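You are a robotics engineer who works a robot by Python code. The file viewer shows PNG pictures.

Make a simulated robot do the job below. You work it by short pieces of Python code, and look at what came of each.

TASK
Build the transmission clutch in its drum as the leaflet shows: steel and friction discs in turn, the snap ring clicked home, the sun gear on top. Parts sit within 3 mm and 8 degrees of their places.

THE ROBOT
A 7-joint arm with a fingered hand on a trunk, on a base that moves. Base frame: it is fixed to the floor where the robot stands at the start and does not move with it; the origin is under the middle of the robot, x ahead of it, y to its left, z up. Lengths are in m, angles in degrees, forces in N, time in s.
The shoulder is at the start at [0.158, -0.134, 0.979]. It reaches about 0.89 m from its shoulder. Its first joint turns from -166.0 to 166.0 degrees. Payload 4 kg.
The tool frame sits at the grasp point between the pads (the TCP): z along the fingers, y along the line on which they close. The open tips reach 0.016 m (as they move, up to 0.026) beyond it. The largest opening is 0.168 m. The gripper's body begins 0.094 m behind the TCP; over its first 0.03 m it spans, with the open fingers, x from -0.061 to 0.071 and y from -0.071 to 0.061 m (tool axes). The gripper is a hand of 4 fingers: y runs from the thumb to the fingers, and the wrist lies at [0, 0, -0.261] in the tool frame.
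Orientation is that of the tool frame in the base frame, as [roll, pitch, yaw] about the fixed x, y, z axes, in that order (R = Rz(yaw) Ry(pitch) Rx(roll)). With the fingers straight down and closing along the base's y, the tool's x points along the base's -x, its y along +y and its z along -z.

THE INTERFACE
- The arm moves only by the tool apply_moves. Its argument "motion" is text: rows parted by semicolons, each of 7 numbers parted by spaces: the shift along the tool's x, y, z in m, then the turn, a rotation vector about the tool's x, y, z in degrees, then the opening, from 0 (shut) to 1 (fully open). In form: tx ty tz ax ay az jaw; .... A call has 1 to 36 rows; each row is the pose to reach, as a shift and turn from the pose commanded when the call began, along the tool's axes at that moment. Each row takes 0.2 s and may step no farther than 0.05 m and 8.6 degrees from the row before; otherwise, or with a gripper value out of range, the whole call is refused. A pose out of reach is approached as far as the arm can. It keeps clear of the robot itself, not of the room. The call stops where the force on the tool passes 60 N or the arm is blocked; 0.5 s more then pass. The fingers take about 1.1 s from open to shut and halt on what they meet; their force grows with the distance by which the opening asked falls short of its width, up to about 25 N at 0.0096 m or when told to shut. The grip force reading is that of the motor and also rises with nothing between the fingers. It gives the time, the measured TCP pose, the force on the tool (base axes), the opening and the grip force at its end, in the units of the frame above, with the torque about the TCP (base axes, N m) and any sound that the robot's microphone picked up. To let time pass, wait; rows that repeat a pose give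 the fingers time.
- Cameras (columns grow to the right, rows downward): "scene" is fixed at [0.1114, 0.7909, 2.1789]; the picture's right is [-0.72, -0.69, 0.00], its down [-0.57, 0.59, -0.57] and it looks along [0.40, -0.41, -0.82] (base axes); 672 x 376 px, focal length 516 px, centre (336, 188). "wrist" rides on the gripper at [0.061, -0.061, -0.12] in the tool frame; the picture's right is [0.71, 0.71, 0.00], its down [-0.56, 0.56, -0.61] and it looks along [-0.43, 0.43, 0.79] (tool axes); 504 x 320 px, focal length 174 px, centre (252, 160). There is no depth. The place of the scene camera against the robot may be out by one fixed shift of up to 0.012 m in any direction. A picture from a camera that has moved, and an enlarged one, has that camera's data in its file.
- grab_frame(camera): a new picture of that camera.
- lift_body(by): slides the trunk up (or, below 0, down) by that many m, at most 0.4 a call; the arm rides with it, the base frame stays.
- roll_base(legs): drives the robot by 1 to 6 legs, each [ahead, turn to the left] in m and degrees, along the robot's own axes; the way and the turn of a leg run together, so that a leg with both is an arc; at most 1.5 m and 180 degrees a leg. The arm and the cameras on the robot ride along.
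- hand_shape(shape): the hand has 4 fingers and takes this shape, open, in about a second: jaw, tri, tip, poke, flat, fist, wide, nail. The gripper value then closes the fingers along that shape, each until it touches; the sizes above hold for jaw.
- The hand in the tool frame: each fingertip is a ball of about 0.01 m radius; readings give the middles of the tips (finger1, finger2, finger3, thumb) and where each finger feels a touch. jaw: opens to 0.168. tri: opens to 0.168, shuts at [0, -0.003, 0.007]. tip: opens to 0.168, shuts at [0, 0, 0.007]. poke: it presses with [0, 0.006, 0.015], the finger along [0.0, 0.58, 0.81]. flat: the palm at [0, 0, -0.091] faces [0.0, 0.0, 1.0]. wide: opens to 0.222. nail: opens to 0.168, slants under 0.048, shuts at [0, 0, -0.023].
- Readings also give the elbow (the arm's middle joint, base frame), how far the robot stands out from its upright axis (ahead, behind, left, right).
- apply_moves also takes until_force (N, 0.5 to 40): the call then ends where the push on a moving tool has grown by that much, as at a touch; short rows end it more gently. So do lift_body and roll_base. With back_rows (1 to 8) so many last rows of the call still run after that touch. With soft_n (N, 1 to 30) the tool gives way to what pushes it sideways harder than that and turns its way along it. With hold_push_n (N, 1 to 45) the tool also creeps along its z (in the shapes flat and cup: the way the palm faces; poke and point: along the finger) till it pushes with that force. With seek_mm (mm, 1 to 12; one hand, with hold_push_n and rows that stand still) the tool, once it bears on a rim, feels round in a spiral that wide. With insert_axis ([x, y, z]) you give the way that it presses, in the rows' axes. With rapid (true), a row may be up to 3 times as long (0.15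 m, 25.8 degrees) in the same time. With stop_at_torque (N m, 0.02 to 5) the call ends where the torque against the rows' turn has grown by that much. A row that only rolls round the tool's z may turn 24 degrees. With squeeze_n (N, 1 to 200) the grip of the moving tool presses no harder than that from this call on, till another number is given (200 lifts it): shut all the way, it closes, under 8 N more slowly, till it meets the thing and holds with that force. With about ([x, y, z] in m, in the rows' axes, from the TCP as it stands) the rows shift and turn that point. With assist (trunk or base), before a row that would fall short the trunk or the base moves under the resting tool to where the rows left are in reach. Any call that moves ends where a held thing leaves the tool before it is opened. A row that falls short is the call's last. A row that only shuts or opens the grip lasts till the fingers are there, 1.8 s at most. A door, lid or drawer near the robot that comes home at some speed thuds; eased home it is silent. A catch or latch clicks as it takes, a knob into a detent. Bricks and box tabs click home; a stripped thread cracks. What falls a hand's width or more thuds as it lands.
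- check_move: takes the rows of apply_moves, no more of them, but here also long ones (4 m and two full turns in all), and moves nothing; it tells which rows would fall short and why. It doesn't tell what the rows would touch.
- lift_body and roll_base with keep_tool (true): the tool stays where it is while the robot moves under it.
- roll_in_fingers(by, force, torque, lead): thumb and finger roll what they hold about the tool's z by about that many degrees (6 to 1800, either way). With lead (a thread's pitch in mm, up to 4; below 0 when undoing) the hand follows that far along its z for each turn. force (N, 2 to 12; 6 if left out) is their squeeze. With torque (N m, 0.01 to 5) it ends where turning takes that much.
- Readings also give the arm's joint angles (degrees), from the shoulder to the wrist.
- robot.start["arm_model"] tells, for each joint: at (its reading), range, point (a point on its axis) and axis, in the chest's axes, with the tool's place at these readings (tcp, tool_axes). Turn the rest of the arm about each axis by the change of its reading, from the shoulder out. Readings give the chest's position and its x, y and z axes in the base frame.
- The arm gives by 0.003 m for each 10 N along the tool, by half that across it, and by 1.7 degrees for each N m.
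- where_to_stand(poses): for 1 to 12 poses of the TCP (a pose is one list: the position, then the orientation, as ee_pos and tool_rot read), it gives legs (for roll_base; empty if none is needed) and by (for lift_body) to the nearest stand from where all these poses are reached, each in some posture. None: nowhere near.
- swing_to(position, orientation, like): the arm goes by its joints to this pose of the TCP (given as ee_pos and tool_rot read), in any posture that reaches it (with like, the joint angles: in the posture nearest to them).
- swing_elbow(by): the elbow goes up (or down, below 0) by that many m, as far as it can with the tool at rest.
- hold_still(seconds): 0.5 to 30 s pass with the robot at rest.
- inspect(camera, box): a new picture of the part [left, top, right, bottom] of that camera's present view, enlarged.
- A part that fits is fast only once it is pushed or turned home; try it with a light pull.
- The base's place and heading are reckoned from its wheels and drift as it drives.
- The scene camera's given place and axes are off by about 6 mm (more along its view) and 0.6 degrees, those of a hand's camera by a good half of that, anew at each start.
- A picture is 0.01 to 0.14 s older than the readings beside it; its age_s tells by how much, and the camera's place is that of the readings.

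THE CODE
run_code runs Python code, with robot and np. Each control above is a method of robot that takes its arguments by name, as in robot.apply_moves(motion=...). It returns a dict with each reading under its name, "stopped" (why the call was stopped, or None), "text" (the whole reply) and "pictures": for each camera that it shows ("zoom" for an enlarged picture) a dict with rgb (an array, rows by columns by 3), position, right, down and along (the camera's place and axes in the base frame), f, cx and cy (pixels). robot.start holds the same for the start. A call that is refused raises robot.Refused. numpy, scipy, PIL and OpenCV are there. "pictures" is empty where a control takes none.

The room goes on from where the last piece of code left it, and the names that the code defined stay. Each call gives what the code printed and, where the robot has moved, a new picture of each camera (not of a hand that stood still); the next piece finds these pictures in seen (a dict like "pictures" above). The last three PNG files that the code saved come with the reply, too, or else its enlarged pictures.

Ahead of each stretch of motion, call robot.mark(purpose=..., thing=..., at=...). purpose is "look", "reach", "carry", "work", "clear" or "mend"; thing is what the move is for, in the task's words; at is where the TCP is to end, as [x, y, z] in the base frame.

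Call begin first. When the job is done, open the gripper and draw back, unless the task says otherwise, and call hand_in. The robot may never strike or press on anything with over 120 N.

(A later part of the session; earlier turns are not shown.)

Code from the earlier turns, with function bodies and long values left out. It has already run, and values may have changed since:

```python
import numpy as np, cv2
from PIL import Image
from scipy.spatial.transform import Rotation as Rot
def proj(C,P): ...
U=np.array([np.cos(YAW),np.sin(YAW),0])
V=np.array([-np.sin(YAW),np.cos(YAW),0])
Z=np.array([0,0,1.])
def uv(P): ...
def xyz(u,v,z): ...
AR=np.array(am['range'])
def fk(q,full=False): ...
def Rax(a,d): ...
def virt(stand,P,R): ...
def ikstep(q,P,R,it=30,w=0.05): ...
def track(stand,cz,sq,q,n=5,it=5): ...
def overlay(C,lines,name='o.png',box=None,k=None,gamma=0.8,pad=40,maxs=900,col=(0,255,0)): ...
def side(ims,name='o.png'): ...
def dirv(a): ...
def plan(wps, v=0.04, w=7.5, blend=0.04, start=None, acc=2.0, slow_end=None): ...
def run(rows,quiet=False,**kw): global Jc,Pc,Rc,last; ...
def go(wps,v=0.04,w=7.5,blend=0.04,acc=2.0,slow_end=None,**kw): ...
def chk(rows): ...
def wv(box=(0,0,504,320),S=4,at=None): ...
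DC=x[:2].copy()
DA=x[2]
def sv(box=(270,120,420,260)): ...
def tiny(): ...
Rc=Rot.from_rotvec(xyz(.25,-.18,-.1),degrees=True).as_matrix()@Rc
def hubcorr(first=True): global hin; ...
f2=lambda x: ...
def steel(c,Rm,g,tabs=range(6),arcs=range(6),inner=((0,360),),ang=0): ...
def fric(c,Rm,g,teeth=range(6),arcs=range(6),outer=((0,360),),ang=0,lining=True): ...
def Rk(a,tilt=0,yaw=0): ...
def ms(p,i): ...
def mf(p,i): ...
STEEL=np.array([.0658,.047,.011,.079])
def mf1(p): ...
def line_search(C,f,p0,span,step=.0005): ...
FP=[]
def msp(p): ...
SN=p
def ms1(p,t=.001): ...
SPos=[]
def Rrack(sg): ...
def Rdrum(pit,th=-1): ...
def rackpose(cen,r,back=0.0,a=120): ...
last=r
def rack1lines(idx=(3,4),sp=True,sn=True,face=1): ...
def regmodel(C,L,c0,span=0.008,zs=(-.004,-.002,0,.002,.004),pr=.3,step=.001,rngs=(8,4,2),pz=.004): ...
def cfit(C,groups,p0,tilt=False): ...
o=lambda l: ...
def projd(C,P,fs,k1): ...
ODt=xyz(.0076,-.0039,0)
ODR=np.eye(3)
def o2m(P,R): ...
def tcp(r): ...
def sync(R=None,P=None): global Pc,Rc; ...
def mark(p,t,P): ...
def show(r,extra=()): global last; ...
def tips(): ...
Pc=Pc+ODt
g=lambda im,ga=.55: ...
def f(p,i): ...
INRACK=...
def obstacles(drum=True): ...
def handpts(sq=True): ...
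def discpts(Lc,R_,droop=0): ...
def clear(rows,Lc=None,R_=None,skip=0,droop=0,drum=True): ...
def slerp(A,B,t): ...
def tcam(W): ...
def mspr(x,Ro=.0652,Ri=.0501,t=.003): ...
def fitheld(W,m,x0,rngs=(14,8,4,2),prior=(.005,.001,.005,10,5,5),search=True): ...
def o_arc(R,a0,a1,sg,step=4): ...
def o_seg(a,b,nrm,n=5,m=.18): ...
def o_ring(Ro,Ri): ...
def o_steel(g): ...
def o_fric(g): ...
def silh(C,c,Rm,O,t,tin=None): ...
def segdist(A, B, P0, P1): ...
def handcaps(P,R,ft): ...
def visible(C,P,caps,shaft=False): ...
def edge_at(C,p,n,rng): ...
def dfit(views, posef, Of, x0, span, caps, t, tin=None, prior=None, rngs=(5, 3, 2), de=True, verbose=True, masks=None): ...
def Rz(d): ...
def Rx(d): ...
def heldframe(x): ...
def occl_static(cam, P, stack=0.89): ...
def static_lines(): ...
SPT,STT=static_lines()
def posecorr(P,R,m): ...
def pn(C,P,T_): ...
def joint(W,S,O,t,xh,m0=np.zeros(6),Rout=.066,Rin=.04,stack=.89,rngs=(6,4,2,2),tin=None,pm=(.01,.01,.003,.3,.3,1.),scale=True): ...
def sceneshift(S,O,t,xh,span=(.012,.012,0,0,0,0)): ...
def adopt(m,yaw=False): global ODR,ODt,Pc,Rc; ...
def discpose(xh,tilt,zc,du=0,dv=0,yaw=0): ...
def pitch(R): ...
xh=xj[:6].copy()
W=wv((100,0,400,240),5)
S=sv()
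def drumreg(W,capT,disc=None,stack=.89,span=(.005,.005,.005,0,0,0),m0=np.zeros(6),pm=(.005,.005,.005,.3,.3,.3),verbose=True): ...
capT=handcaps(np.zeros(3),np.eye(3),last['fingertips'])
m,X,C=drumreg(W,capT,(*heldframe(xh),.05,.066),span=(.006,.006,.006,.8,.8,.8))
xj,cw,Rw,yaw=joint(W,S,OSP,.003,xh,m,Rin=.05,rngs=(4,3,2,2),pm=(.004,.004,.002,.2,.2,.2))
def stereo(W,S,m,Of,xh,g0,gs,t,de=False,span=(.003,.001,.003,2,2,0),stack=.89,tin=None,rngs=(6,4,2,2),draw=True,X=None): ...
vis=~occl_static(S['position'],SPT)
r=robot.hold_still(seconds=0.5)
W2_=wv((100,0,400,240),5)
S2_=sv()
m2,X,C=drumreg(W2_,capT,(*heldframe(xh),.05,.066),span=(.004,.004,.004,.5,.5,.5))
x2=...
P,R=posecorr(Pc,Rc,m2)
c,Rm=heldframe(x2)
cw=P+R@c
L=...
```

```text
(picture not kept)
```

```python
import inspect as _i, types
names=['plan','run','go','chk','mark','show','tips','sync','tcp','adopt','wv','sv','Rrack','Rdrum','rackpose','discpose','pitch','heldframe','drumreg','dfit','stereo','clear','obstacles','o_ring','o_steel','o_fric','overlay','tiny','capT','handcaps','tcam','Rk','steel','fric','posecorr','sceneshift','occl_static','silh']
print(Pc,uv(Pc)); print(Rc); print(m2, x2); print(ODR,ODt)
print(INRACK.keys())
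```

```text
run (rows, quiet=False, **kw)
go (wps, v=0.04, w=7.5, blend=0.04, acc=2.0, slow_end=None, **kw)
chk (rows)
mark (p, t, P)
show (r, extra=())
tips ()
sync (R=None, P=None)
tcp (r)
adopt (m, yaw=False)
wv (box=(0, 0, 504, 320), S=4, at=None)
sv (box=(270, 120, 420, 260))
Rrack (sg)
Rdrum (pit, th=-1)
rackpose (cen, r, back=0.0, a=120)
discpose (xh, tilt, zc, du=0, dv=0, yaw=0)
pitch (R)
heldframe (x)
drumreg (W, capT, disc=None, stack=0.89, span=(0.005, 0.005, 0.005, 0, 0, 0), m0=array([0., 0., 0., 0., 0., 0.]), pm=(0.005, 0.005, 0.005, 0.3, 0.3, 0.3), verbose=True)
dfit (views, posef, Of, x0, span, caps, t, tin=None, prior=None, rngs=(5, 3, 2), de=True, verbose=True, masks=None)
stereo (W, S, m, Of, xh, g0, gs, t, de=False, span=(0.003, 0.001, 0.003, 2, 2, 0), stack=0.89, tin=None, rngs=(6, 4, 2, 2), draw=True, X=None)
clear (rows, Lc=None, R_=None, skip=0, droop=0, drum=True)
obstacles (drum=True)
o_ring (Ro, Ri)
o_steel (g)
o_fric (g)
overlay (C, lines, name='o.png', box=None, k=None, gamma=0.8, pad=40, maxs=900, col=(0, 255, 0))
tiny ()
capT ?? <class 'list'>
handcaps (P, R, ft)
tcam (W)
Rk (a, tilt=0, yaw=0)
steel (c, Rm, g, tabs=range(0, 6), arcs=range(0, 6), inner=((0, 360),), ang=0)
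fric (c, Rm, g, teeth=range(0, 6), arcs=range(0, 6), outer=((0, 360),), ang=0, lining=True)
posecorr (P, R, m)
sceneshift (S, O, t, xh, span=(0.012, 0.012, 0, 0, 0, 0))
occl_static (cam, P, stack=0.89)
silh (C, c, Rm, O, t, tin=None)
[0.6297 0.1216 0.9668] [ 0.6302 -0.1193  0.9668]
[[ 0.3761 -0.0439  0.9255]
 [-0.9266 -0.0198  0.3756]
 [ 0.0018 -0.9988 -0.0481]]
[ 0.0021 -0.0005 -0.0009 -0.0494  0.4917 -0.325 ] [-0.0018 -0.0005  0.0556 11.3522 -0.0234  0.    ]
[[ 0.9998 -0.0185  0.    ]
 [ 0.0185  0.9998  0.    ]
 [ 0.      0.      1.    ]] [ 0.0029 -0.0118 -0.0025]
dict_keys(['F0', 'F1', 'F2', 'F3', 'F4', 'SN', 'S0', 'S1', 'S2', 'S3', 'S4', 'S5'])
at 202 s; pictures: none, as the robot has not moved
```

```python
adopt(m2); xh=x2.copy()
c,Rm=heldframe(xh); cw=Pc+Rc@c; print(uv(cw))
P1,R1=discpose(xh,14,cw[2]-0.003,0,0.0004)
P2,R2=discpose(xh,12.5,0.8893+0.0652*np.sin(np.radians(12.5)),0,0.0004)
print(uv(P1),uv(P2),pitch(R1),pitch(R2))
mark('carry','cushion spring',P2)
r=go([(P1,R1,0),(P2,R2,0)],v=0.005,blend=0.002,acc=1,until_force=3)
r=robot.hold_still(seconds=0.5); show(r)
W=wv((100,0,400,240),5); S=sv()
Image.fromarray(W['rgb']).resize((900,720)).save('a.png'); Image.fromarray(S['rgb']).save('b.png')
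```

```text
[ 0.693  -0.1179  0.952 ]
[ 0.6303 -0.1189  0.9623] [ 0.63   -0.1189  0.9151] 2.647818929211159 1.1478189340658271
F [-0.4  0.1 -0.3] T [-0.01  0.07  0.02] w 0.0004 g 25.3 q [-93, 134, 71, 101, -80, -47, 103] STOP stopped in row 12: the force on the tool changed by as much as was asked; t | touch: [None, [0.0007, 0.0006, 0.0052], None, [0.0003, -0.0022, 0.0053]]
   cam-tcp [ 0.6302 -0.1186  0.9183] err mm [0.2 0.3 3.2] deg [ 0.   -0.15  0.43]
F [ 0.   0.2 -1.2] T [-0.02  0.03 -0.01] w 0.0004 g 25.5 q [-93, 134, 71, 101, -80, -47, 103] | touch: [None, [-0.0006, 0.0005, 0.0053], None, [-0.0002, -0.0016, 0.0047]]
at 206 s; pictures: scene, wrist, a.png, b.png
```

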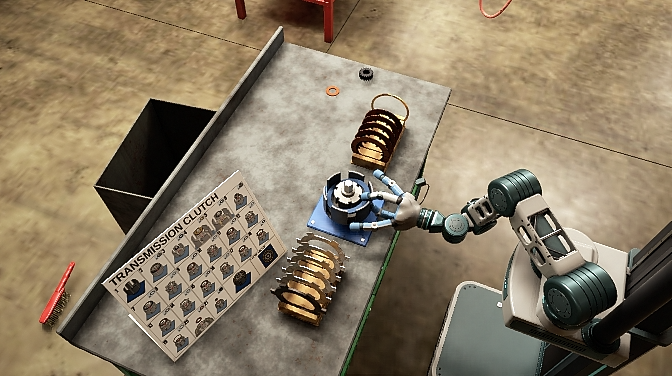

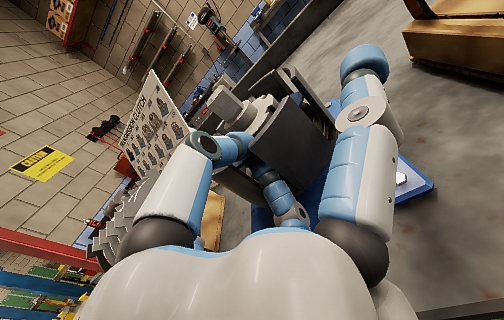

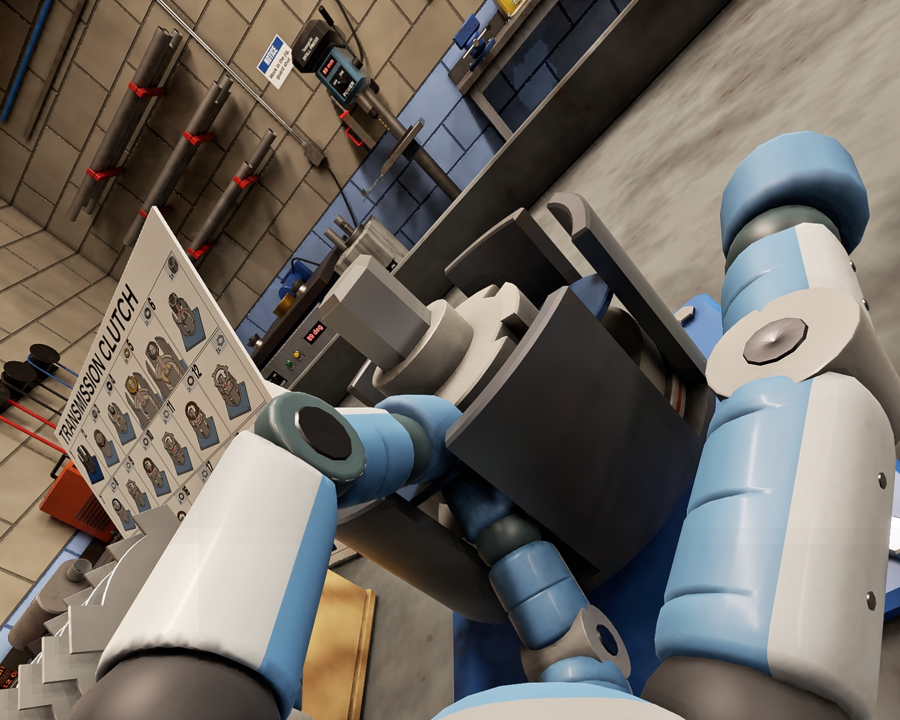

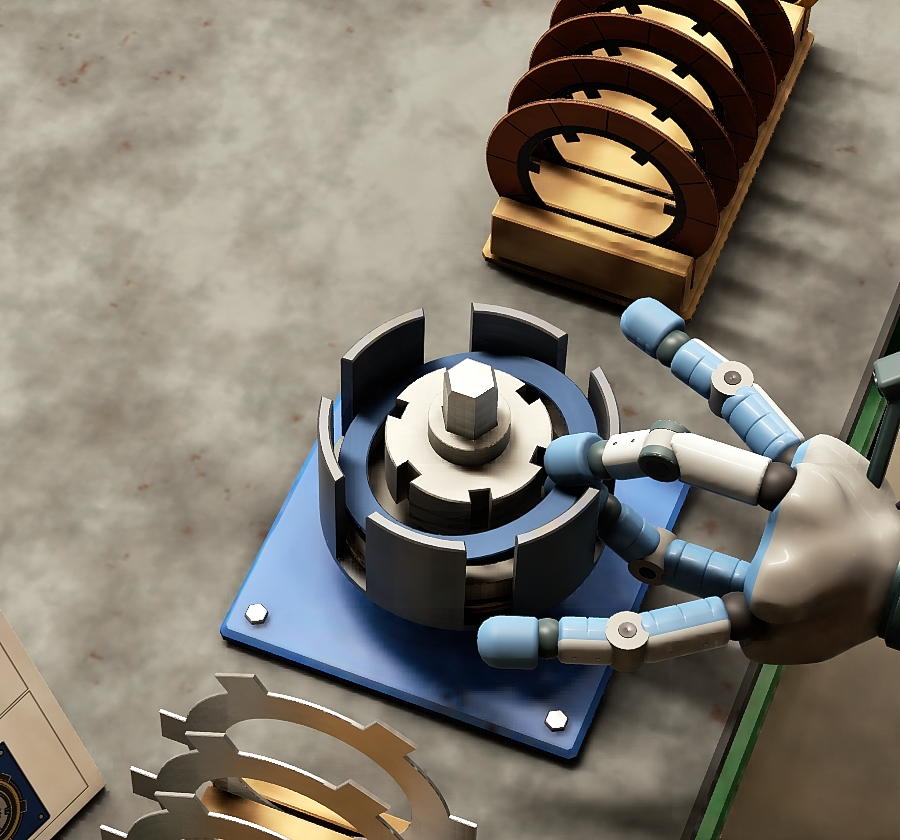

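```python
Pm,Rm_=tcp(last); print(uv(Pm),uv(Pc))
sync(R=R2,P=Pm)
JO=0.055
Pa=Pc+Z*0.004; Pb=Pa-dirv(DA)*0.035 if False else Pa-U*0.035
mark('clear','cushion spring',Pb)
rows=[(Pc+Z*0.002,Rc,0.03),(Pa,Rc,JO),(Pa,Rc,JO)]+plan([(Pb,Rc,JO)],v=0.008,start=(Pa,Rc,JO),acc=1)
r=run(rows)
S=sv(); Image.fromarray(S['rgb']).save('b.png')
```

```text
[ 0.6303 -0.1186  0.9185] [ 0.6302 -0.1186  0.9183]
F [ 0.6 -0.7 -0.8] T [-0.02  0.01 -0.02] w 0.01 g 0.1 q [-92, 135, 68, 106, -83, -46, 98] | touch: [None, [-0.0001, 0.004, 0.0078], None, None] | out of reach, approached as far as the arm can: row 6 (row 6: joint 2, 5 at its end (1 is at the shoulder); short by 0.005 m and 0.0 degrees)
   cam-tcp [ 0.6177 -0.1185  0.9213] err mm [22.5  0.1 -1.1] deg [-0.03 -0.21  0.3 ]
at 208 s; pictures: scene, wrist, b.png
```

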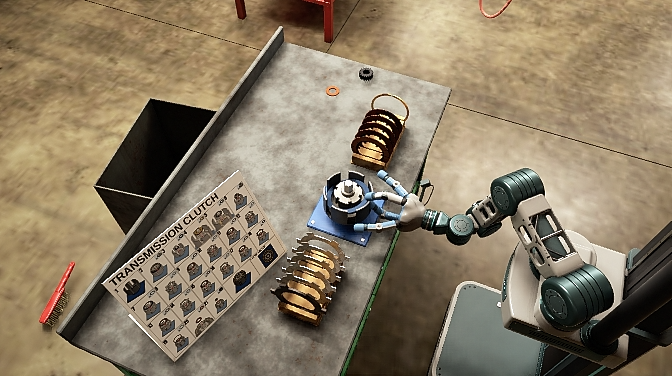

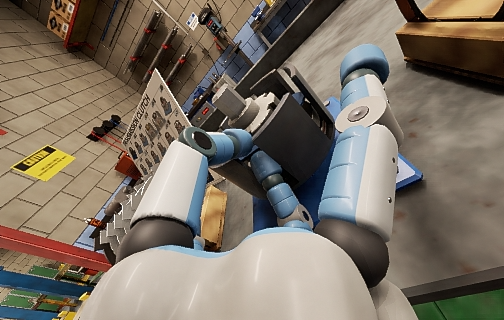

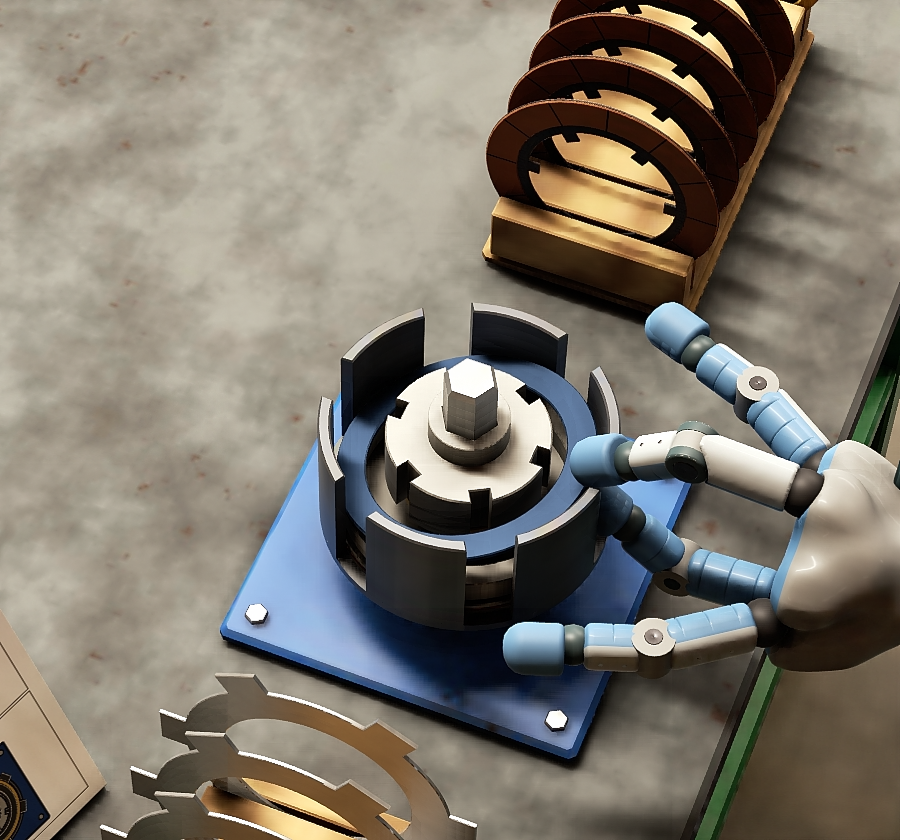

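```python
Pm,Rm_=tcp(last); sync(R=R2,P=Pm); print(uv(Pc))
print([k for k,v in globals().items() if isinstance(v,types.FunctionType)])
am=robot.start['arm_model']; print(am)
print(last['text'])
```

```text
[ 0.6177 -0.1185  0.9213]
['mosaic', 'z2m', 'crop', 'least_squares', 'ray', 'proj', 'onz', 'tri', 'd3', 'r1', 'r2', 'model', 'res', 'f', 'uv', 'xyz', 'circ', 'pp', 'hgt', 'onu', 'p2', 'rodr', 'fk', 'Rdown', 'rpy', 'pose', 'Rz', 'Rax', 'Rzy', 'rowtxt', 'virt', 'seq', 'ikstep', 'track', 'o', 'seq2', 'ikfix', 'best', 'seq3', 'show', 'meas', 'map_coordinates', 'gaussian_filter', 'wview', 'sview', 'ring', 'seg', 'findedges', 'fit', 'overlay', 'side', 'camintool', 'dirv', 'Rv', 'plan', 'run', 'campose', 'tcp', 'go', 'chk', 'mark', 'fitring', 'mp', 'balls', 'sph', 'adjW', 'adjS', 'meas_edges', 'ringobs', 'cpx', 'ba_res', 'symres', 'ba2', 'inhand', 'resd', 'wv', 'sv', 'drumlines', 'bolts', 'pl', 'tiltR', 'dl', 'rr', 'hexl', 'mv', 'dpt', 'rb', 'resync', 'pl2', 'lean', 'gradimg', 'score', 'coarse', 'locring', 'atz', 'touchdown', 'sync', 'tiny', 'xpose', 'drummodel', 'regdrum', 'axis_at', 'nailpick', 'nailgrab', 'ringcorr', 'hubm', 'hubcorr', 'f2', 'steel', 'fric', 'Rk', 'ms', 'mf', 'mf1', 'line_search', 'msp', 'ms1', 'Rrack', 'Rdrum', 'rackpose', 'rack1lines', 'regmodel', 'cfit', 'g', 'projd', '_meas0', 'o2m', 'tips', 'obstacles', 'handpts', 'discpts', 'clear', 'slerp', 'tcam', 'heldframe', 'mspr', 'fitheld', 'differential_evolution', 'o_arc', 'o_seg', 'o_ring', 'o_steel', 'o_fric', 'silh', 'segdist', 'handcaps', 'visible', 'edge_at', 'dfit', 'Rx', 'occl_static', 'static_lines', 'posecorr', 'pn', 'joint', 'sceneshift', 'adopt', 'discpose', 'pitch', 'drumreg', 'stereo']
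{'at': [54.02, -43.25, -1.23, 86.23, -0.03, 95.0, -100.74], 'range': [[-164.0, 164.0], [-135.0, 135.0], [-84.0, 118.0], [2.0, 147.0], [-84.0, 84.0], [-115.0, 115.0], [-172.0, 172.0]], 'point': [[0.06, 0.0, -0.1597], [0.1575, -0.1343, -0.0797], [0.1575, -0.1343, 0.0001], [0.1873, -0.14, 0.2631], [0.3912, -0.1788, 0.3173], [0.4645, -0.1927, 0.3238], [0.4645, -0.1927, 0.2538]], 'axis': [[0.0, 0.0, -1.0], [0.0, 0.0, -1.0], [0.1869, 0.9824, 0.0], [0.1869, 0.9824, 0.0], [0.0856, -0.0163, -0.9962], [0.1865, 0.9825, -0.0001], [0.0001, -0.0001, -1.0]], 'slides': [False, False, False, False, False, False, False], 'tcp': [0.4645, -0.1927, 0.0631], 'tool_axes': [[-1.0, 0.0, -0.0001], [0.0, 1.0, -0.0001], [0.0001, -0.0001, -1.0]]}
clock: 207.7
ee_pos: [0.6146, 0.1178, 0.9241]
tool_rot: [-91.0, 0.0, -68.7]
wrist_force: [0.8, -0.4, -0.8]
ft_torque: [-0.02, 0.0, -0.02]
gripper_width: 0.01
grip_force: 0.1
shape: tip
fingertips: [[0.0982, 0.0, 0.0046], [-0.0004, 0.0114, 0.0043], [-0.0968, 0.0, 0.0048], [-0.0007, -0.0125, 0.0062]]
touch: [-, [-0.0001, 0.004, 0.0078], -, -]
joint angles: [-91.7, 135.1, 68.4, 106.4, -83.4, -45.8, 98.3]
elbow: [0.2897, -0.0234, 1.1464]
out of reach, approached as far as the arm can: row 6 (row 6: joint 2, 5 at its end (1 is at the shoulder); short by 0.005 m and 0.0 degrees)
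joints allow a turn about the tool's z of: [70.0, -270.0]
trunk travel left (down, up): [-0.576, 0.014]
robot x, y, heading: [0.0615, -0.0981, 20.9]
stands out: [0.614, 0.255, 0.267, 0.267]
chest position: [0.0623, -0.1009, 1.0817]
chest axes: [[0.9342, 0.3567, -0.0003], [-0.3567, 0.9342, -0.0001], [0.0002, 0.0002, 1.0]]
at 208 s; pictures: none, as the robot has not moved
```

```python
cp=o2m(np.array(last['chest position']),np.eye(3))[0]; st0=(uv(cp)[0],uv(cp)[1],last['robot x, y, heading'][2]+1.06); print(st0,cp[2])
q0=np.array(last['joint angles'])
P_,R_=virt(st0,Pc,Rc); print(fk(q0)[0]+[0,0,cp[2]],P_)
def seqN(p=0):
    Rr=Rrack(-1); Rh=Rdrum(p)
    L=[]
    for cen,r_,sd in ((SPos[0],.072,-1),(FP[0],.058,1),(SPos[5],.072,-1),(SN,.06,1)):
        Pg,_=rackpose(cen,r_); Pb_,_=rackpose(cen,r_,.03)
        L+=[(xyz(.59,-.118,.925),Rh),(xyz(.60,-.118,.99),Rh),(Pb_+Z*.02,Rr),(Pg,Rr),(Pg+Z*.10,Rr),(xyz(.62,-.118,1.02),Rh),(xyz(.62,-.118,.925),Rh)]
    return L
import time;t0=time.time()
for du in (0,-.04,-.08,-.12):
  for dv in (0,):
    for cz in (1.085,1.0,.92):
        w_,mg,Q=track((st0[0]+du,st0[1]+dv,st0[2]),cz,seqN(0),q0.copy(),n=4,it=4)
        print(du,dv,cz,'err %.4f margin %.0f'%(w_,mg),Q[0],Q[6],Q[17],Q[24])
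print(time.time()-t0)
```

```text
(np.float64(0.023284935684028164), np.float64(-0.1284951675475767), 21.959999999999997) 1.0786126424467204
[0.5941 0.0069 0.922 ] [0.5945 0.0068 0.9213]
0 0 1.085 err 0.0959 margin 0 [-98. 135.  71. 108. -84. -45.  90.] [-91. 134.  70. 105. -84. -47.  97.] [-77.  48.  33.  82.  18.  36. 105.] [-15.  78.  62.  36. -52.  55.  77.]
0 0 1.0 err 0.8013 margin 0 [-89. 135.  51. 124. -84. -42.  97.] [-81. 128.  51. 123. -84. -43.  99.] [-76.  45.  29.  71.  23.  51.  98.] [ 71. -50.  74.   2.  83. 100. -11.]
0 0 0.92 err 0.6921 margin 0 [-82. 133.  29. 133. -76. -37. 113.] [-113.  135.   89.    2.   84.  115.   -3.] [-33. -20.  41.  32.  84.  66.  53.] [ 23.  14.  58.   2.  74. 109. -17.]
-0.04 0 1.085 err 0.0780 margin 0 [-92. 133.  70. 102. -81. -48. 101.] [-82. 123.  70. 102. -82. -48. 101.] [-72.  43.  39.  73.  18.  40. 103.] [ -8.  65.  64.  33. -49.  56.  80.]
-0.04 0 1.0 err 0.4235 margin 0 [-85. 129.  50. 118. -78. -45. 107.] [-74. 117.  50. 119. -79. -46. 106.] [-68.  38.  35.  62.  25.  54.  96.] [ 64. -30.  39.  60. -27.  52.  82.]
-0.04 0 0.92 err 0.4866 margin 0 [-74. 121.  29. 130. -71. -40. 118.] [ -3.   9. -26. 147. -12. -58. 169.] [-51.  11.  35.  46.  51.  67.  76.] [ 46.  -2.  39.  42. -57.  65. 105.]
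-0.08 0 1.085 err 0.1133 margin 0 [-84. 123.  70.  99. -77. -49. 108.] [-74. 112.  70.  99. -76. -50. 108.] [-64.  36.  45.  63.  19.  44. 101.] [  2.  50.  64.  32. -45.  56.  81.]
-0.08 0 1.0 err 0.7212 margin 0 [-77. 118.  50. 115. -74. -47. 112.] [-66. 105.  50. 116. -74. -48. 111.] [-58.  27.  42.  50.  29.  58.  92.] [ 32.  -2.  80.   2.  51. 109.  13.]
-0.08 0 0.92 err 0.4297 margin 0 [-66. 108.  29. 128. -67. -42. 122.] [ -2.   9.   3. 147. -20. -68. 162.] [-42.   3.  35.  45.  43.  68.  85.] [ 45.  -5.  46.  30. -58.  67. 112.]
-0.12 0 1.085 err 0.2277 margin 2 [-75. 112.  69.  97. -72. -51. 113.] [-65. 101.  69.  97. -71. -52. 114.] [-54.  25.  52.  51.  22.  49.  99.] [ 43.  -8.  57.  46. -26.  49.  79.]
-0.12 0 1.0 err 0.1934 margin 0 [-67. 105.  50. 113. -69. -49. 117.] [-58.  93.  49. 113. -67. -51. 118.] [-37.   1.  50.  37.  38.  62.  88.] [ 39.  -0.  56.  30. -40.  63.  93.]
-0.12 0 0.92 err 0.6798 margin 0 [-57.  95.  29. 125. -61. -45. 128.] [ -5.  13.  11. 146. -21. -66. 161.] [-42.   7.  42.  33.  41.  72.  84.] [ 36.  -9.  69.   7.  39. 110.  37.]
3.2041244506835938
at 208 s; pictures: none, as the robot has not moved
```

```python
def track2(stand,cz,sq,q,n=12,it=5):
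    out=[];prev=None
    for P,R in sq:
        P,R=virt(stand,P,R);P=P-[0,0,cz];worst=0;mg=99
        if prev is None: q,e=ikstep(q,P,R,60);worst=e;mg=np.min(np.minimum(q-AR[:,0],AR[:,1]-q))
        else:
            rv=Rot.from_matrix(R@prev[1].T).as_rotvec()
            for t in np.linspace(0,1,n+1)[1:]:
                q,e=ikstep(q,prev[0]+(P-prev[0])*t,Rot.from_rotvec(rv*t).as_matrix()@prev[1],it); worst=max(worst,e)
                mg=min(mg,np.min(np.minimum(q-AR[:,0],AR[:,1]-q)))
        prev=(P,R);out.append((worst,mg,q.copy()))
    return out
for du,dv in ((0,0),(-.05,0),(-.08,0)):
    print(du,dv)
    for i,(w_,mg,q) in enumerate(track2((st0[0]+du,st0[1]+dv,st0[2]),1.085,seqN(0),q0.copy())):
        print('  ',i,'%.4f %.0f'%(w_,mg),q.round(0))
```

```text
0 0
   0 0.0936 0 [-98. 135.  71. 108. -84. -45.  90.]
   1 0.0877 0 [-91. 135.  56. 119. -84. -44.  98.]
   2 0.0000 1 [-75.  69.  16.  99.   4.  35.  93.]
   3 0.0000 46 [-72.  66.  21. 101.   4.  28.  94.]
   4 0.0000 46 [-68.  60.  12.  92.   5.  45.  93.]
   5 0.0211 0 [-76. 124.  48. 128. -84. -41.  96.]
   6 0.0070 0 [-92. 135.  70. 104. -84. -47.  98.]
   7 0.0946 0 [-98. 135.  71. 108. -84. -45.  90.]
   8 0.0881 0 [-91. 135.  56. 119. -84. -44.  98.]
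   9 0.0084 0 [-43.  92.  31.  83. -31.  42.  66.]
   10 0.0000 43 [-38.  85.  33.  89. -26.  34.  62.]
   11 0.0000 51 [-29.  76.  21.  86. -33.  47.  72.]
   12 0.0620 0 [-69. 121.  49. 133. -84. -38.  88.]
   13 0.0267 0 [-92. 135.  70. 104. -84. -47.  98.]
   14 0.0946 0 [-98. 135.  71. 108. -84. -45.  90.]
   15 0.0881 0 [-91. 135.  56. 119. -84. -44.  98.]
   16 0.0000 2 [-77.  46.  28.  82.  20.  42. 103.]
   17 0.0000 64 [-76.  46.  33.  83.  18.  36. 105.]
   18 0.0000 59 [-72.  40.  27.  72.  25.  52.  98.]
   19 0.0027 0 [-79. 126.  48. 125. -84. -42.  99.]
   20 0.0001 0 [-92. 135.  70. 104. -84. -47.  98.]
   21 0.0946 0 [-98. 135.  71. 108. -84. -45.  90.]
   22 0.0881 0 [-91. 135.  56. 119. -84. -44.  98.]
   23 0.0140 0 [ -9.  72.  50.  50. -51.  55.  75.]
   24 0.0000 34 [-10.  71.  53.  53. -43.  50.  67.]
   25 0.0000 31 [  6.  54.  40.  55. -53.  57.  82.]
   26 0.0831 0 [-65. 118.  49. 137. -84. -36.  83.]
   27 0.0437 0 [-92. 135.  70. 104. -84. -47.  98.]
-0.05 0
   0 0.0000 4 [-90. 131.  70. 101. -80. -48. 103.]
   1 0.0000 4 [-84. 126.  55. 112. -76. -47. 109.]
   2 0.0000 12 [-69.  62.  23.  89.   4.  38.  93.]
   3 0.0000 57 [-67.  60.  28.  90.   4.  32.  94.]
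   4 0.0000 57 [-62.  54.  21.  81.   6.  48.  92.]
   5 0.0000 3 [-66. 110.  48. 124. -81. -45. 102.]
   6 0.0000 3 [-81. 121.  70. 101. -79. -49. 105.]
   7 0.0000 4 [-90. 131.  70. 101. -80. -48. 103.]
   8 0.0000 4 [-84. 126.  55. 112. -76. -47. 109.]
   9 0.0000 10 [-39.  84.  37.  72. -30.  45.  71.]
   10 0.0000 52 [-36.  79.  40.  76. -25.  38.  68.]
   11 0.0000 52 [-28.  70.  30.  72. -32.  50.  77.]
   12 0.0084 0 [-62. 107.  48. 127. -84. -45.  98.]
   13 0.0000 1 [-81. 121.  70. 101. -79. -49. 104.]
   14 0.0000 4 [-90. 131.  70. 102. -80. -48. 103.]
   15 0.0000 4 [-84. 126.  55. 112. -76. -47. 109.]
   16 0.0000 13 [-69.  39.  35.  71.  21.  46. 101.]
   17 0.0000 64 [-68.  40.  40.  71.  18.  40. 103.]
   18 0.0000 56 [-63.  32.  36.  58.  28.  57.  94.]
   19 0.0000 6 [-70. 113.  48. 121. -78. -46. 107.]
   20 0.0000 6 [-82. 122.  70. 100. -78. -49. 105.]
   21 0.0000 4 [-90. 131.  70. 101. -80. -48. 103.]
   22 0.0000 4 [-84. 126.  55. 112. -76. -47. 109.]
   23 0.0000 9 [ -1.  59.  54.  42. -50.  57.  81.]
   24 0.0000 35 [ -3.  58.  57.  45. -42.  52.  73.]
   25 0.0000 34 [ 17.  35.  45.  46. -50.  59.  88.]
   26 0.0346 0 [-59. 104.  48. 129. -84. -44.  93.]
   27 0.0063 0 [-81. 121.  70. 101. -79. -49. 104.]
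-0.08 0
   0 0.0000 7 [-84. 123.  70.  99. -77. -49. 108.]
   1 0.0000 8 [-78. 117.  55. 110. -72. -48. 113.]
   2 0.0000 17 [-64.  56.  27.  83.   5.  40.  93.]
   3 0.0000 63 [-62.  55.  32.  84.   4.  34.  94.]
   4 0.0000 64 [-58.  49.  25.  74.   7.  51.  92.]
   5 0.0000 8 [-61. 102.  47. 121. -76. -48. 108.]
   6 0.0000 8 [-74. 113.  70.  99. -76. -50. 108.]
   7 0.0000 7 [-83. 123.  70.  99. -77. -49. 107.]
   8 0.0000 7 [-78. 117.  55. 110. -72. -48. 113.]
   9 0.0000 16 [-35.  76.  39.  68. -29.  46.  74.]
   10 0.0000 56 [-33.  73.  44.  70. -25.  40.  70.]
   11 0.0000 53 [-24.  64.  34.  66. -31.  52.  80.]
   12 0.0000 4 [-57.  98.  47. 123. -80. -48. 104.]
   13 0.0000 5 [-74. 112.  70.  99. -76. -50. 108.]
   14 0.0000 7 [-83. 123.  70.  99. -77. -49. 107.]
   15 0.0000 7 [-78. 117.  55. 110. -72. -48. 113.]
   16 0.0000 18 [-63.  34.  39.  63.  22.  49.  99.]
   17 0.0000 61 [-63.  34.  44.  64.  19.  43. 102.]
   18 0.0000 46 [-56.  23.  42.  48.  33.  60.  89.]
   19 0.0000 12 [-65. 105.  47. 117. -72. -48. 113.]
   20 0.0000 9 [-75. 113.  70.  99. -75. -50. 109.]
   21 0.0000 7 [-83. 123.  70.  99. -77. -49. 107.]
   22 0.0000 7 [-78. 117.  55. 110. -72. -48. 113.]
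   23 0.0000 15 [  6.  47.  56.  38. -48.  58.  84.]
   24 0.0000 36 [  4.  47.  59.  42. -40.  52.  76.]
   25 0.0000 36 [ 30.  15.  49.  38. -48.  61.  93.]
   26 0.0281 0 [-50.  91.  48. 129. -84. -48.  94.]
   27 0.0012 0 [-73. 112.  70. 100. -77. -50. 107.]
at 208 s; pictures: none, as the robot has not moved
```

```python
mark('clear','cushion spring',Pc-U*0.07)
r=robot.roll_base(legs=[[-0.07,0]]); show(r); print(r['robot x, y, heading'])
Pm,Rm_=tcp(r); print(uv(Pm),uv(Rot.from_matrix(Rm_@Rc.T).as_rotvec(degrees=True)))
sync()
W=wv((100,0,400,240),5); S=sv()
Image.fromarray(W['rgb']).resize((900,720)).save('a.png'); Image.fromarray(S['rgb']).save('b.png')
```

```text
F [ 0.6  0.4 -0.9] T [ 0.    0.   -0.02] w 0.0091 g 0.0 q [-92, 135, 68, 106, -83, -46, 98]
[-0.0035, -0.1277, 20.8]
[ 0.547  -0.1186  0.9218] [ 0.016  -0.4108  0.4028]
at 209 s; pictures: scene, wrist, a.png, b.png
```

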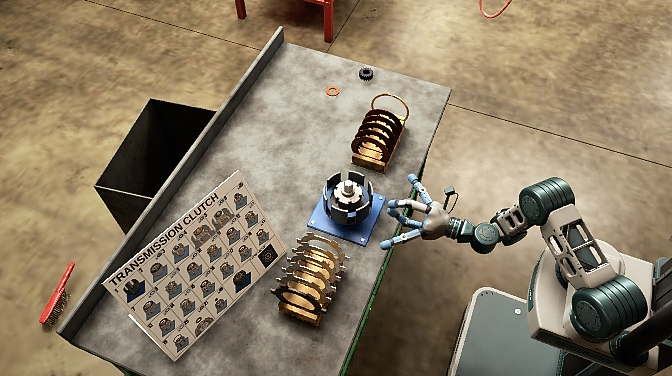

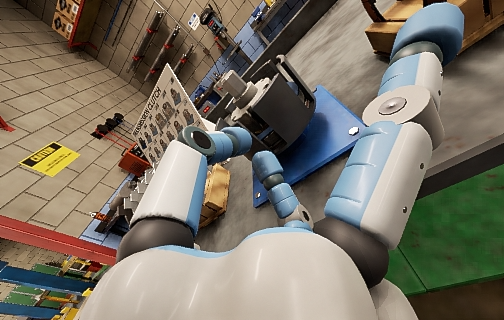

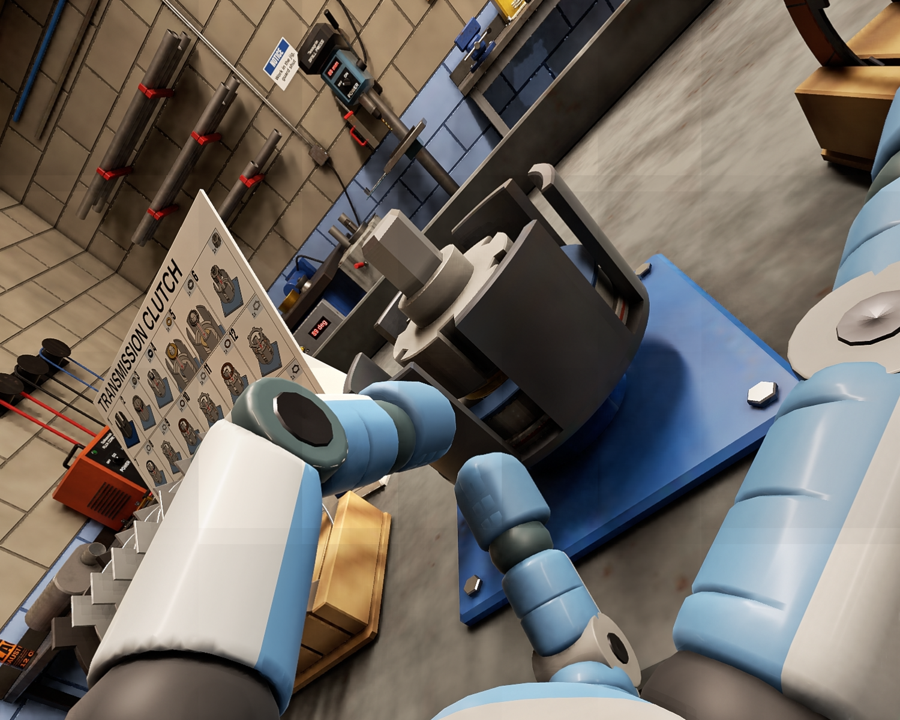

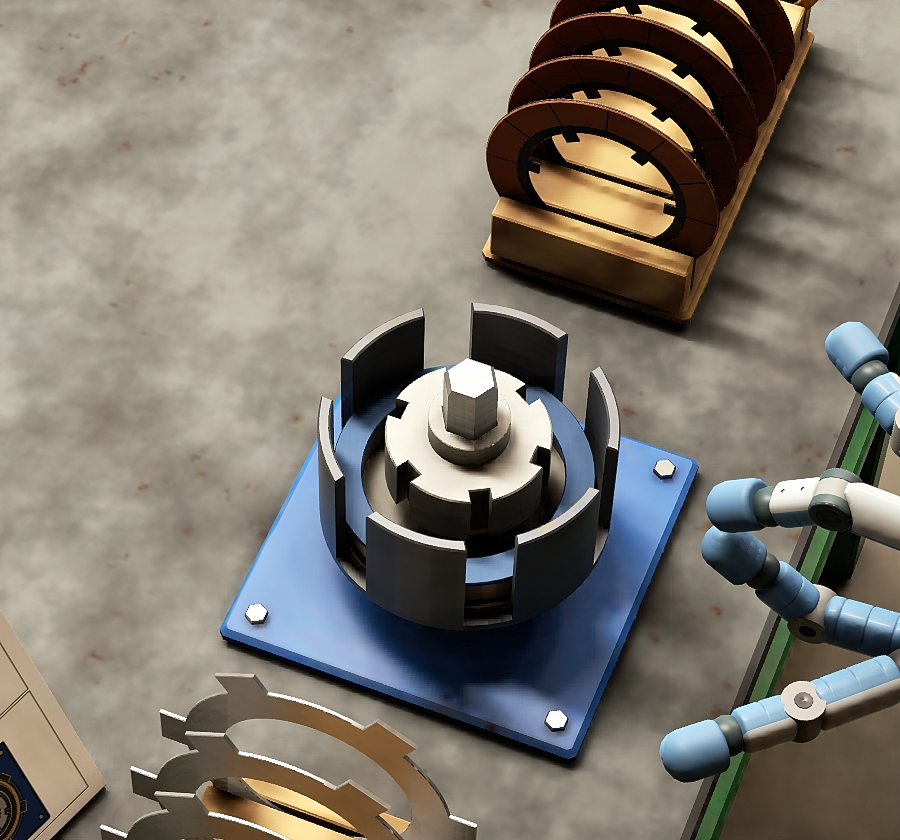

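```python
capO=handcaps(np.zeros(3),np.eye(3),last['fingertips'])
m,X,C=drumreg(W,capO)
O=o_ring(0.0652,0.048)
def pf(x,i): return xyz(DC[0]+x[0],DC[1]+x[1],x[2]),Rax(V,x[3])@Rax(U,x[4])@np.c_[-U,-V,Z]
P_,R_=posecorr(Pc,Rc,m); W2=dict(W); 
W2=wv((100,0,400,240),5,at=(P_,R_))
cw_=handcaps(P_,R_,last['fingertips'])
x,L=dfit([W2,S],pf,lambda x:o_ring(x[5],x[6]),[0,0,.8893,0,0,.0652,.048],[.003,.003,.003,0,0,0,0],[cw_,cw_],0.003,prior=[.005,.005,.005,2,2,.001,.001],de=False,masks=[lambda a:~occl_static(W2['position'],a,.885),lambda a:~occl_static(S['position'],a,.885)])
print(x.round(4))
side([overlay(C,[X],None,k=1.2),overlay(S,L[1],None,k=2)])
```

```text
drumreg n=265 med=0.73 inl=0.66 [-0.1 -0.4  2. ] [ 0.04  0.79 -0.32]
  dfit n=33/40 med=0.32 inl=0.88; n=119/125 med=0.78 inl=0.69;
[-0.0002  0.0004  0.8887  2.3702 -0.6291  0.0635  0.0488]
at 209 s; pictures: o.png
```

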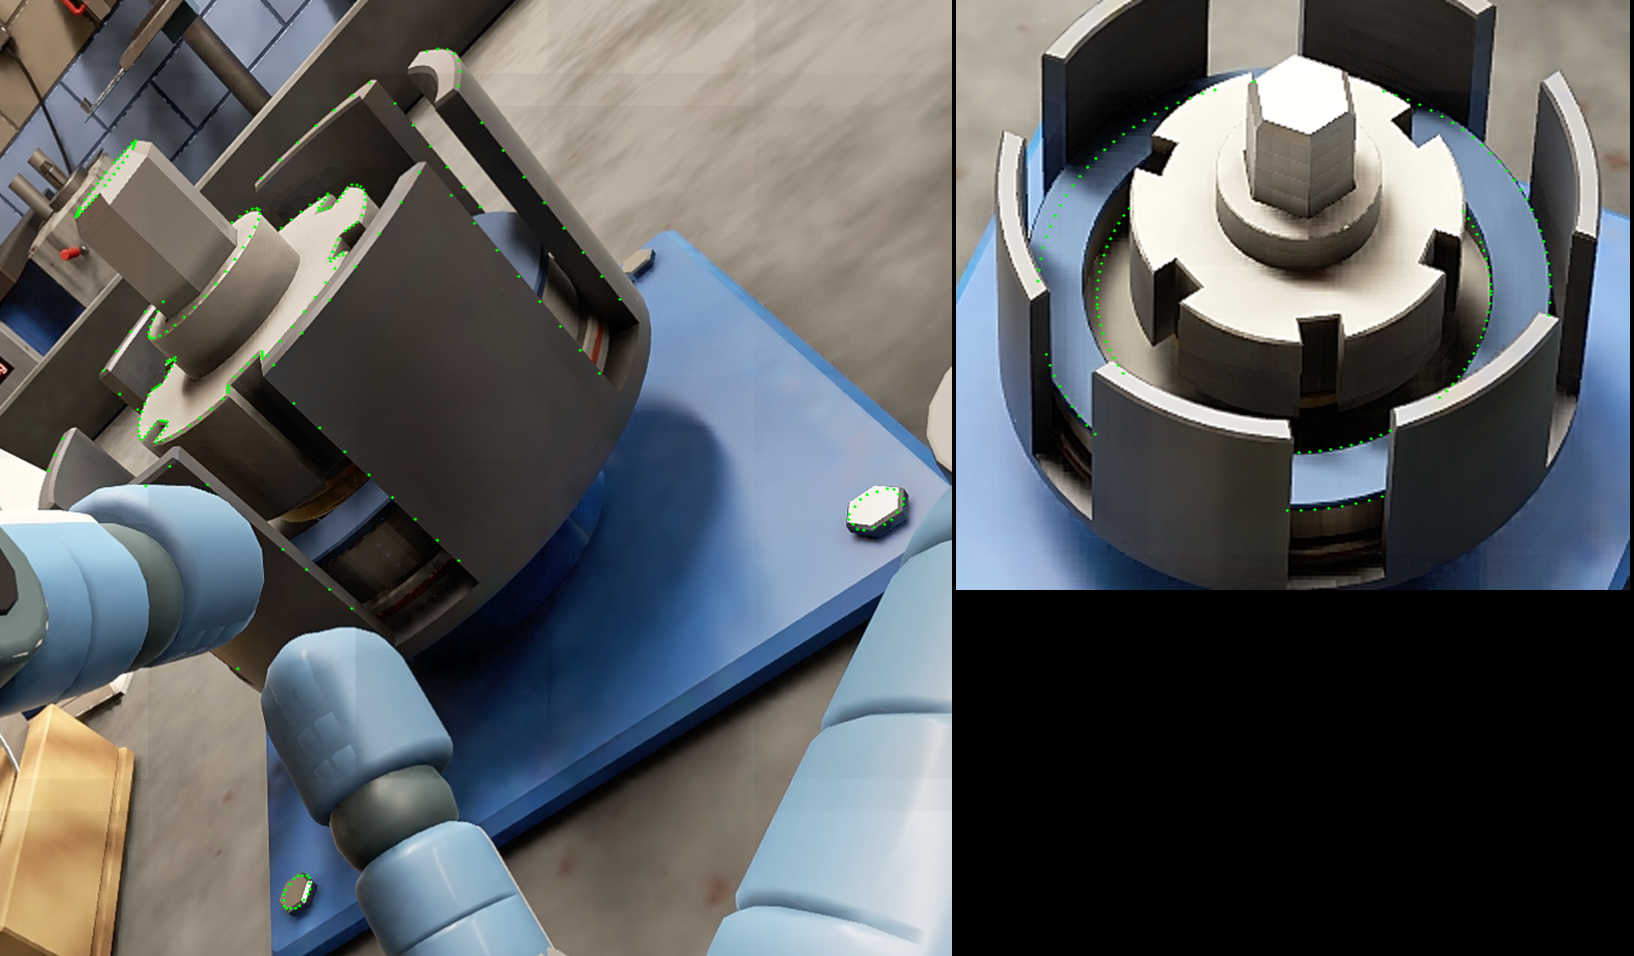

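```python
for dims in ((.0652,.048),(.0655,.05)):
    x,L=dfit([W2,S],pf,lambda x:o_ring(x[5],x[6]),[0,0,.8893,0,0,*dims],[.004,.004,.003,0,0,.001,.002],[cw_,cw_],0.003,prior=[.005,.005,.005,2,2,.002,.002],de=True,masks=[lambda a:~occl_static(W2['position'],a,.885),lambda a:~occl_static(S['position'],a,.885)])
    print(x.round(4))
side([overlay(W2,L[0],None,k=1.5),overlay(S,L[1],None,k=2)])
```

```text
dfit n=40/41 med=0.52 inl=0.80; n=126/131 med=0.44 inl=0.80;
[ 0.0014  0.0007  0.8915 -0.4976  0.904   0.0646  0.0513]
  dfit n=39/41 med=0.50 inl=0.79; n=126/131 med=0.44 inl=0.81;
[ 0.0014  0.0007  0.8915 -0.5028  0.9358  0.0646  0.0513]
at 209 s; pictures: o.png
```

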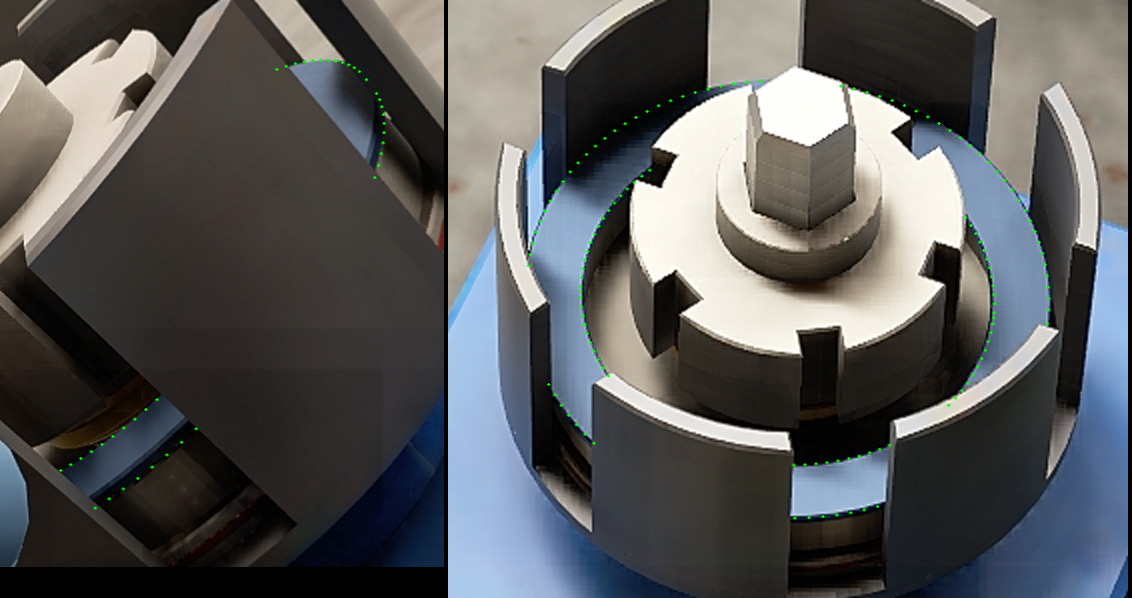

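```python
adopt(m)
STACK=0.893
def still(rows,n=2): return rows+[rows[-1]]*n
print(INRACK['S0'],SPos[0])
Pp,Rp=rackpose(SPos[0],0.072,0.022)
Pq,_=rackpose(SPos[0],0.072,0.05)
mid=(Pc+Pq)/2; mid[2]=1.0
rows=plan([(Pc+Z*0.03+V*0.01,slerp(Rc,Rp,0.08),JO),(mid-U*0.01,slerp(Rc,Rp,0.55),JO),(Pq,Rp,JO),(Pp,Rp,JO)],v=0.035,blend=[0.03,0.06,0.015])
clear(rows); chk(rows)
```

```text
(array([0.6897, 0.0722, 0.9003]), 0.079) [0.6897 0.0722 0.9003]
clear hand 19@16 rows 17
check: every row is in reach
at 209 s; pictures: scene, wrist
```

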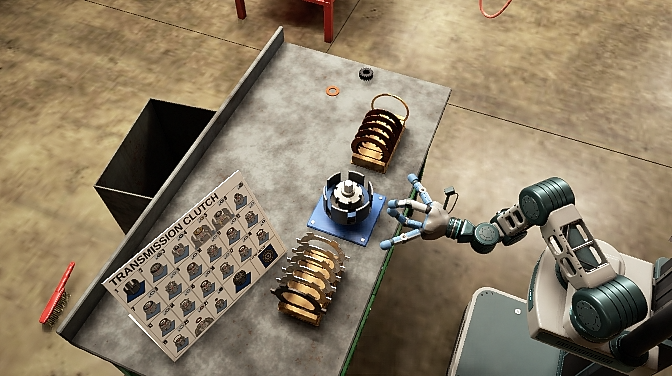

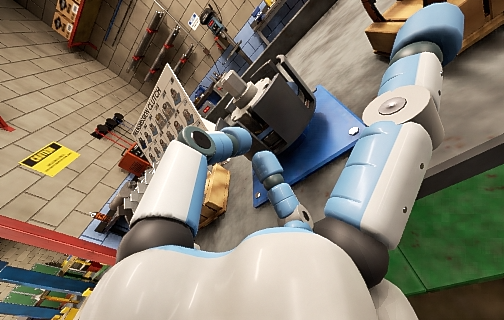

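```python
Pp,Rp=rackpose(SPos[0],0.072,0.028)
rows=plan([(Pc+Z*0.03+V*0.01,slerp(Rc,Rp,0.08),JO),(mid-U*0.01,slerp(Rc,Rp,0.55),JO),(Pq,Rp,JO),(Pp,Rp,JO)],v=0.035,blend=[0.03,0.06,0.015])
mark('reach','steel disc 1',rackpose(SPos[0],0.072)[0])
r=run(still(rows,2))
W=wv((100,0,400,240),5); S=sv((250,200,400,340))
O=o_steel(STEEL)
def rk(cen,x): return xyz(cen[0]+x[0],cen[1]+x[1],cen[2]+x[2]),Rk(x[3],x[4],x[5])
LW=[silh(W,*rk(SPos[i],np.zeros(6)),O,.002)[0] for i in (0,1)]
side([overlay(W,LW,None,k=1.0,pad=100),overlay(S,LW,None,k=1.3,pad=60)])
```

```text
F [ 0.3  0.  -0.4] T [-0.02 -0.   -0.03] w 0.0091 g 0.1 q [-70, 64, 29, 83, 4, 37, 93]
   cam-tcp [0.636  0.0729 0.9937] err mm [-0.3  1.1  0.7] deg [-0.   -0.56  0.32]
at 213 s; pictures: scene, wrist, o.png
```

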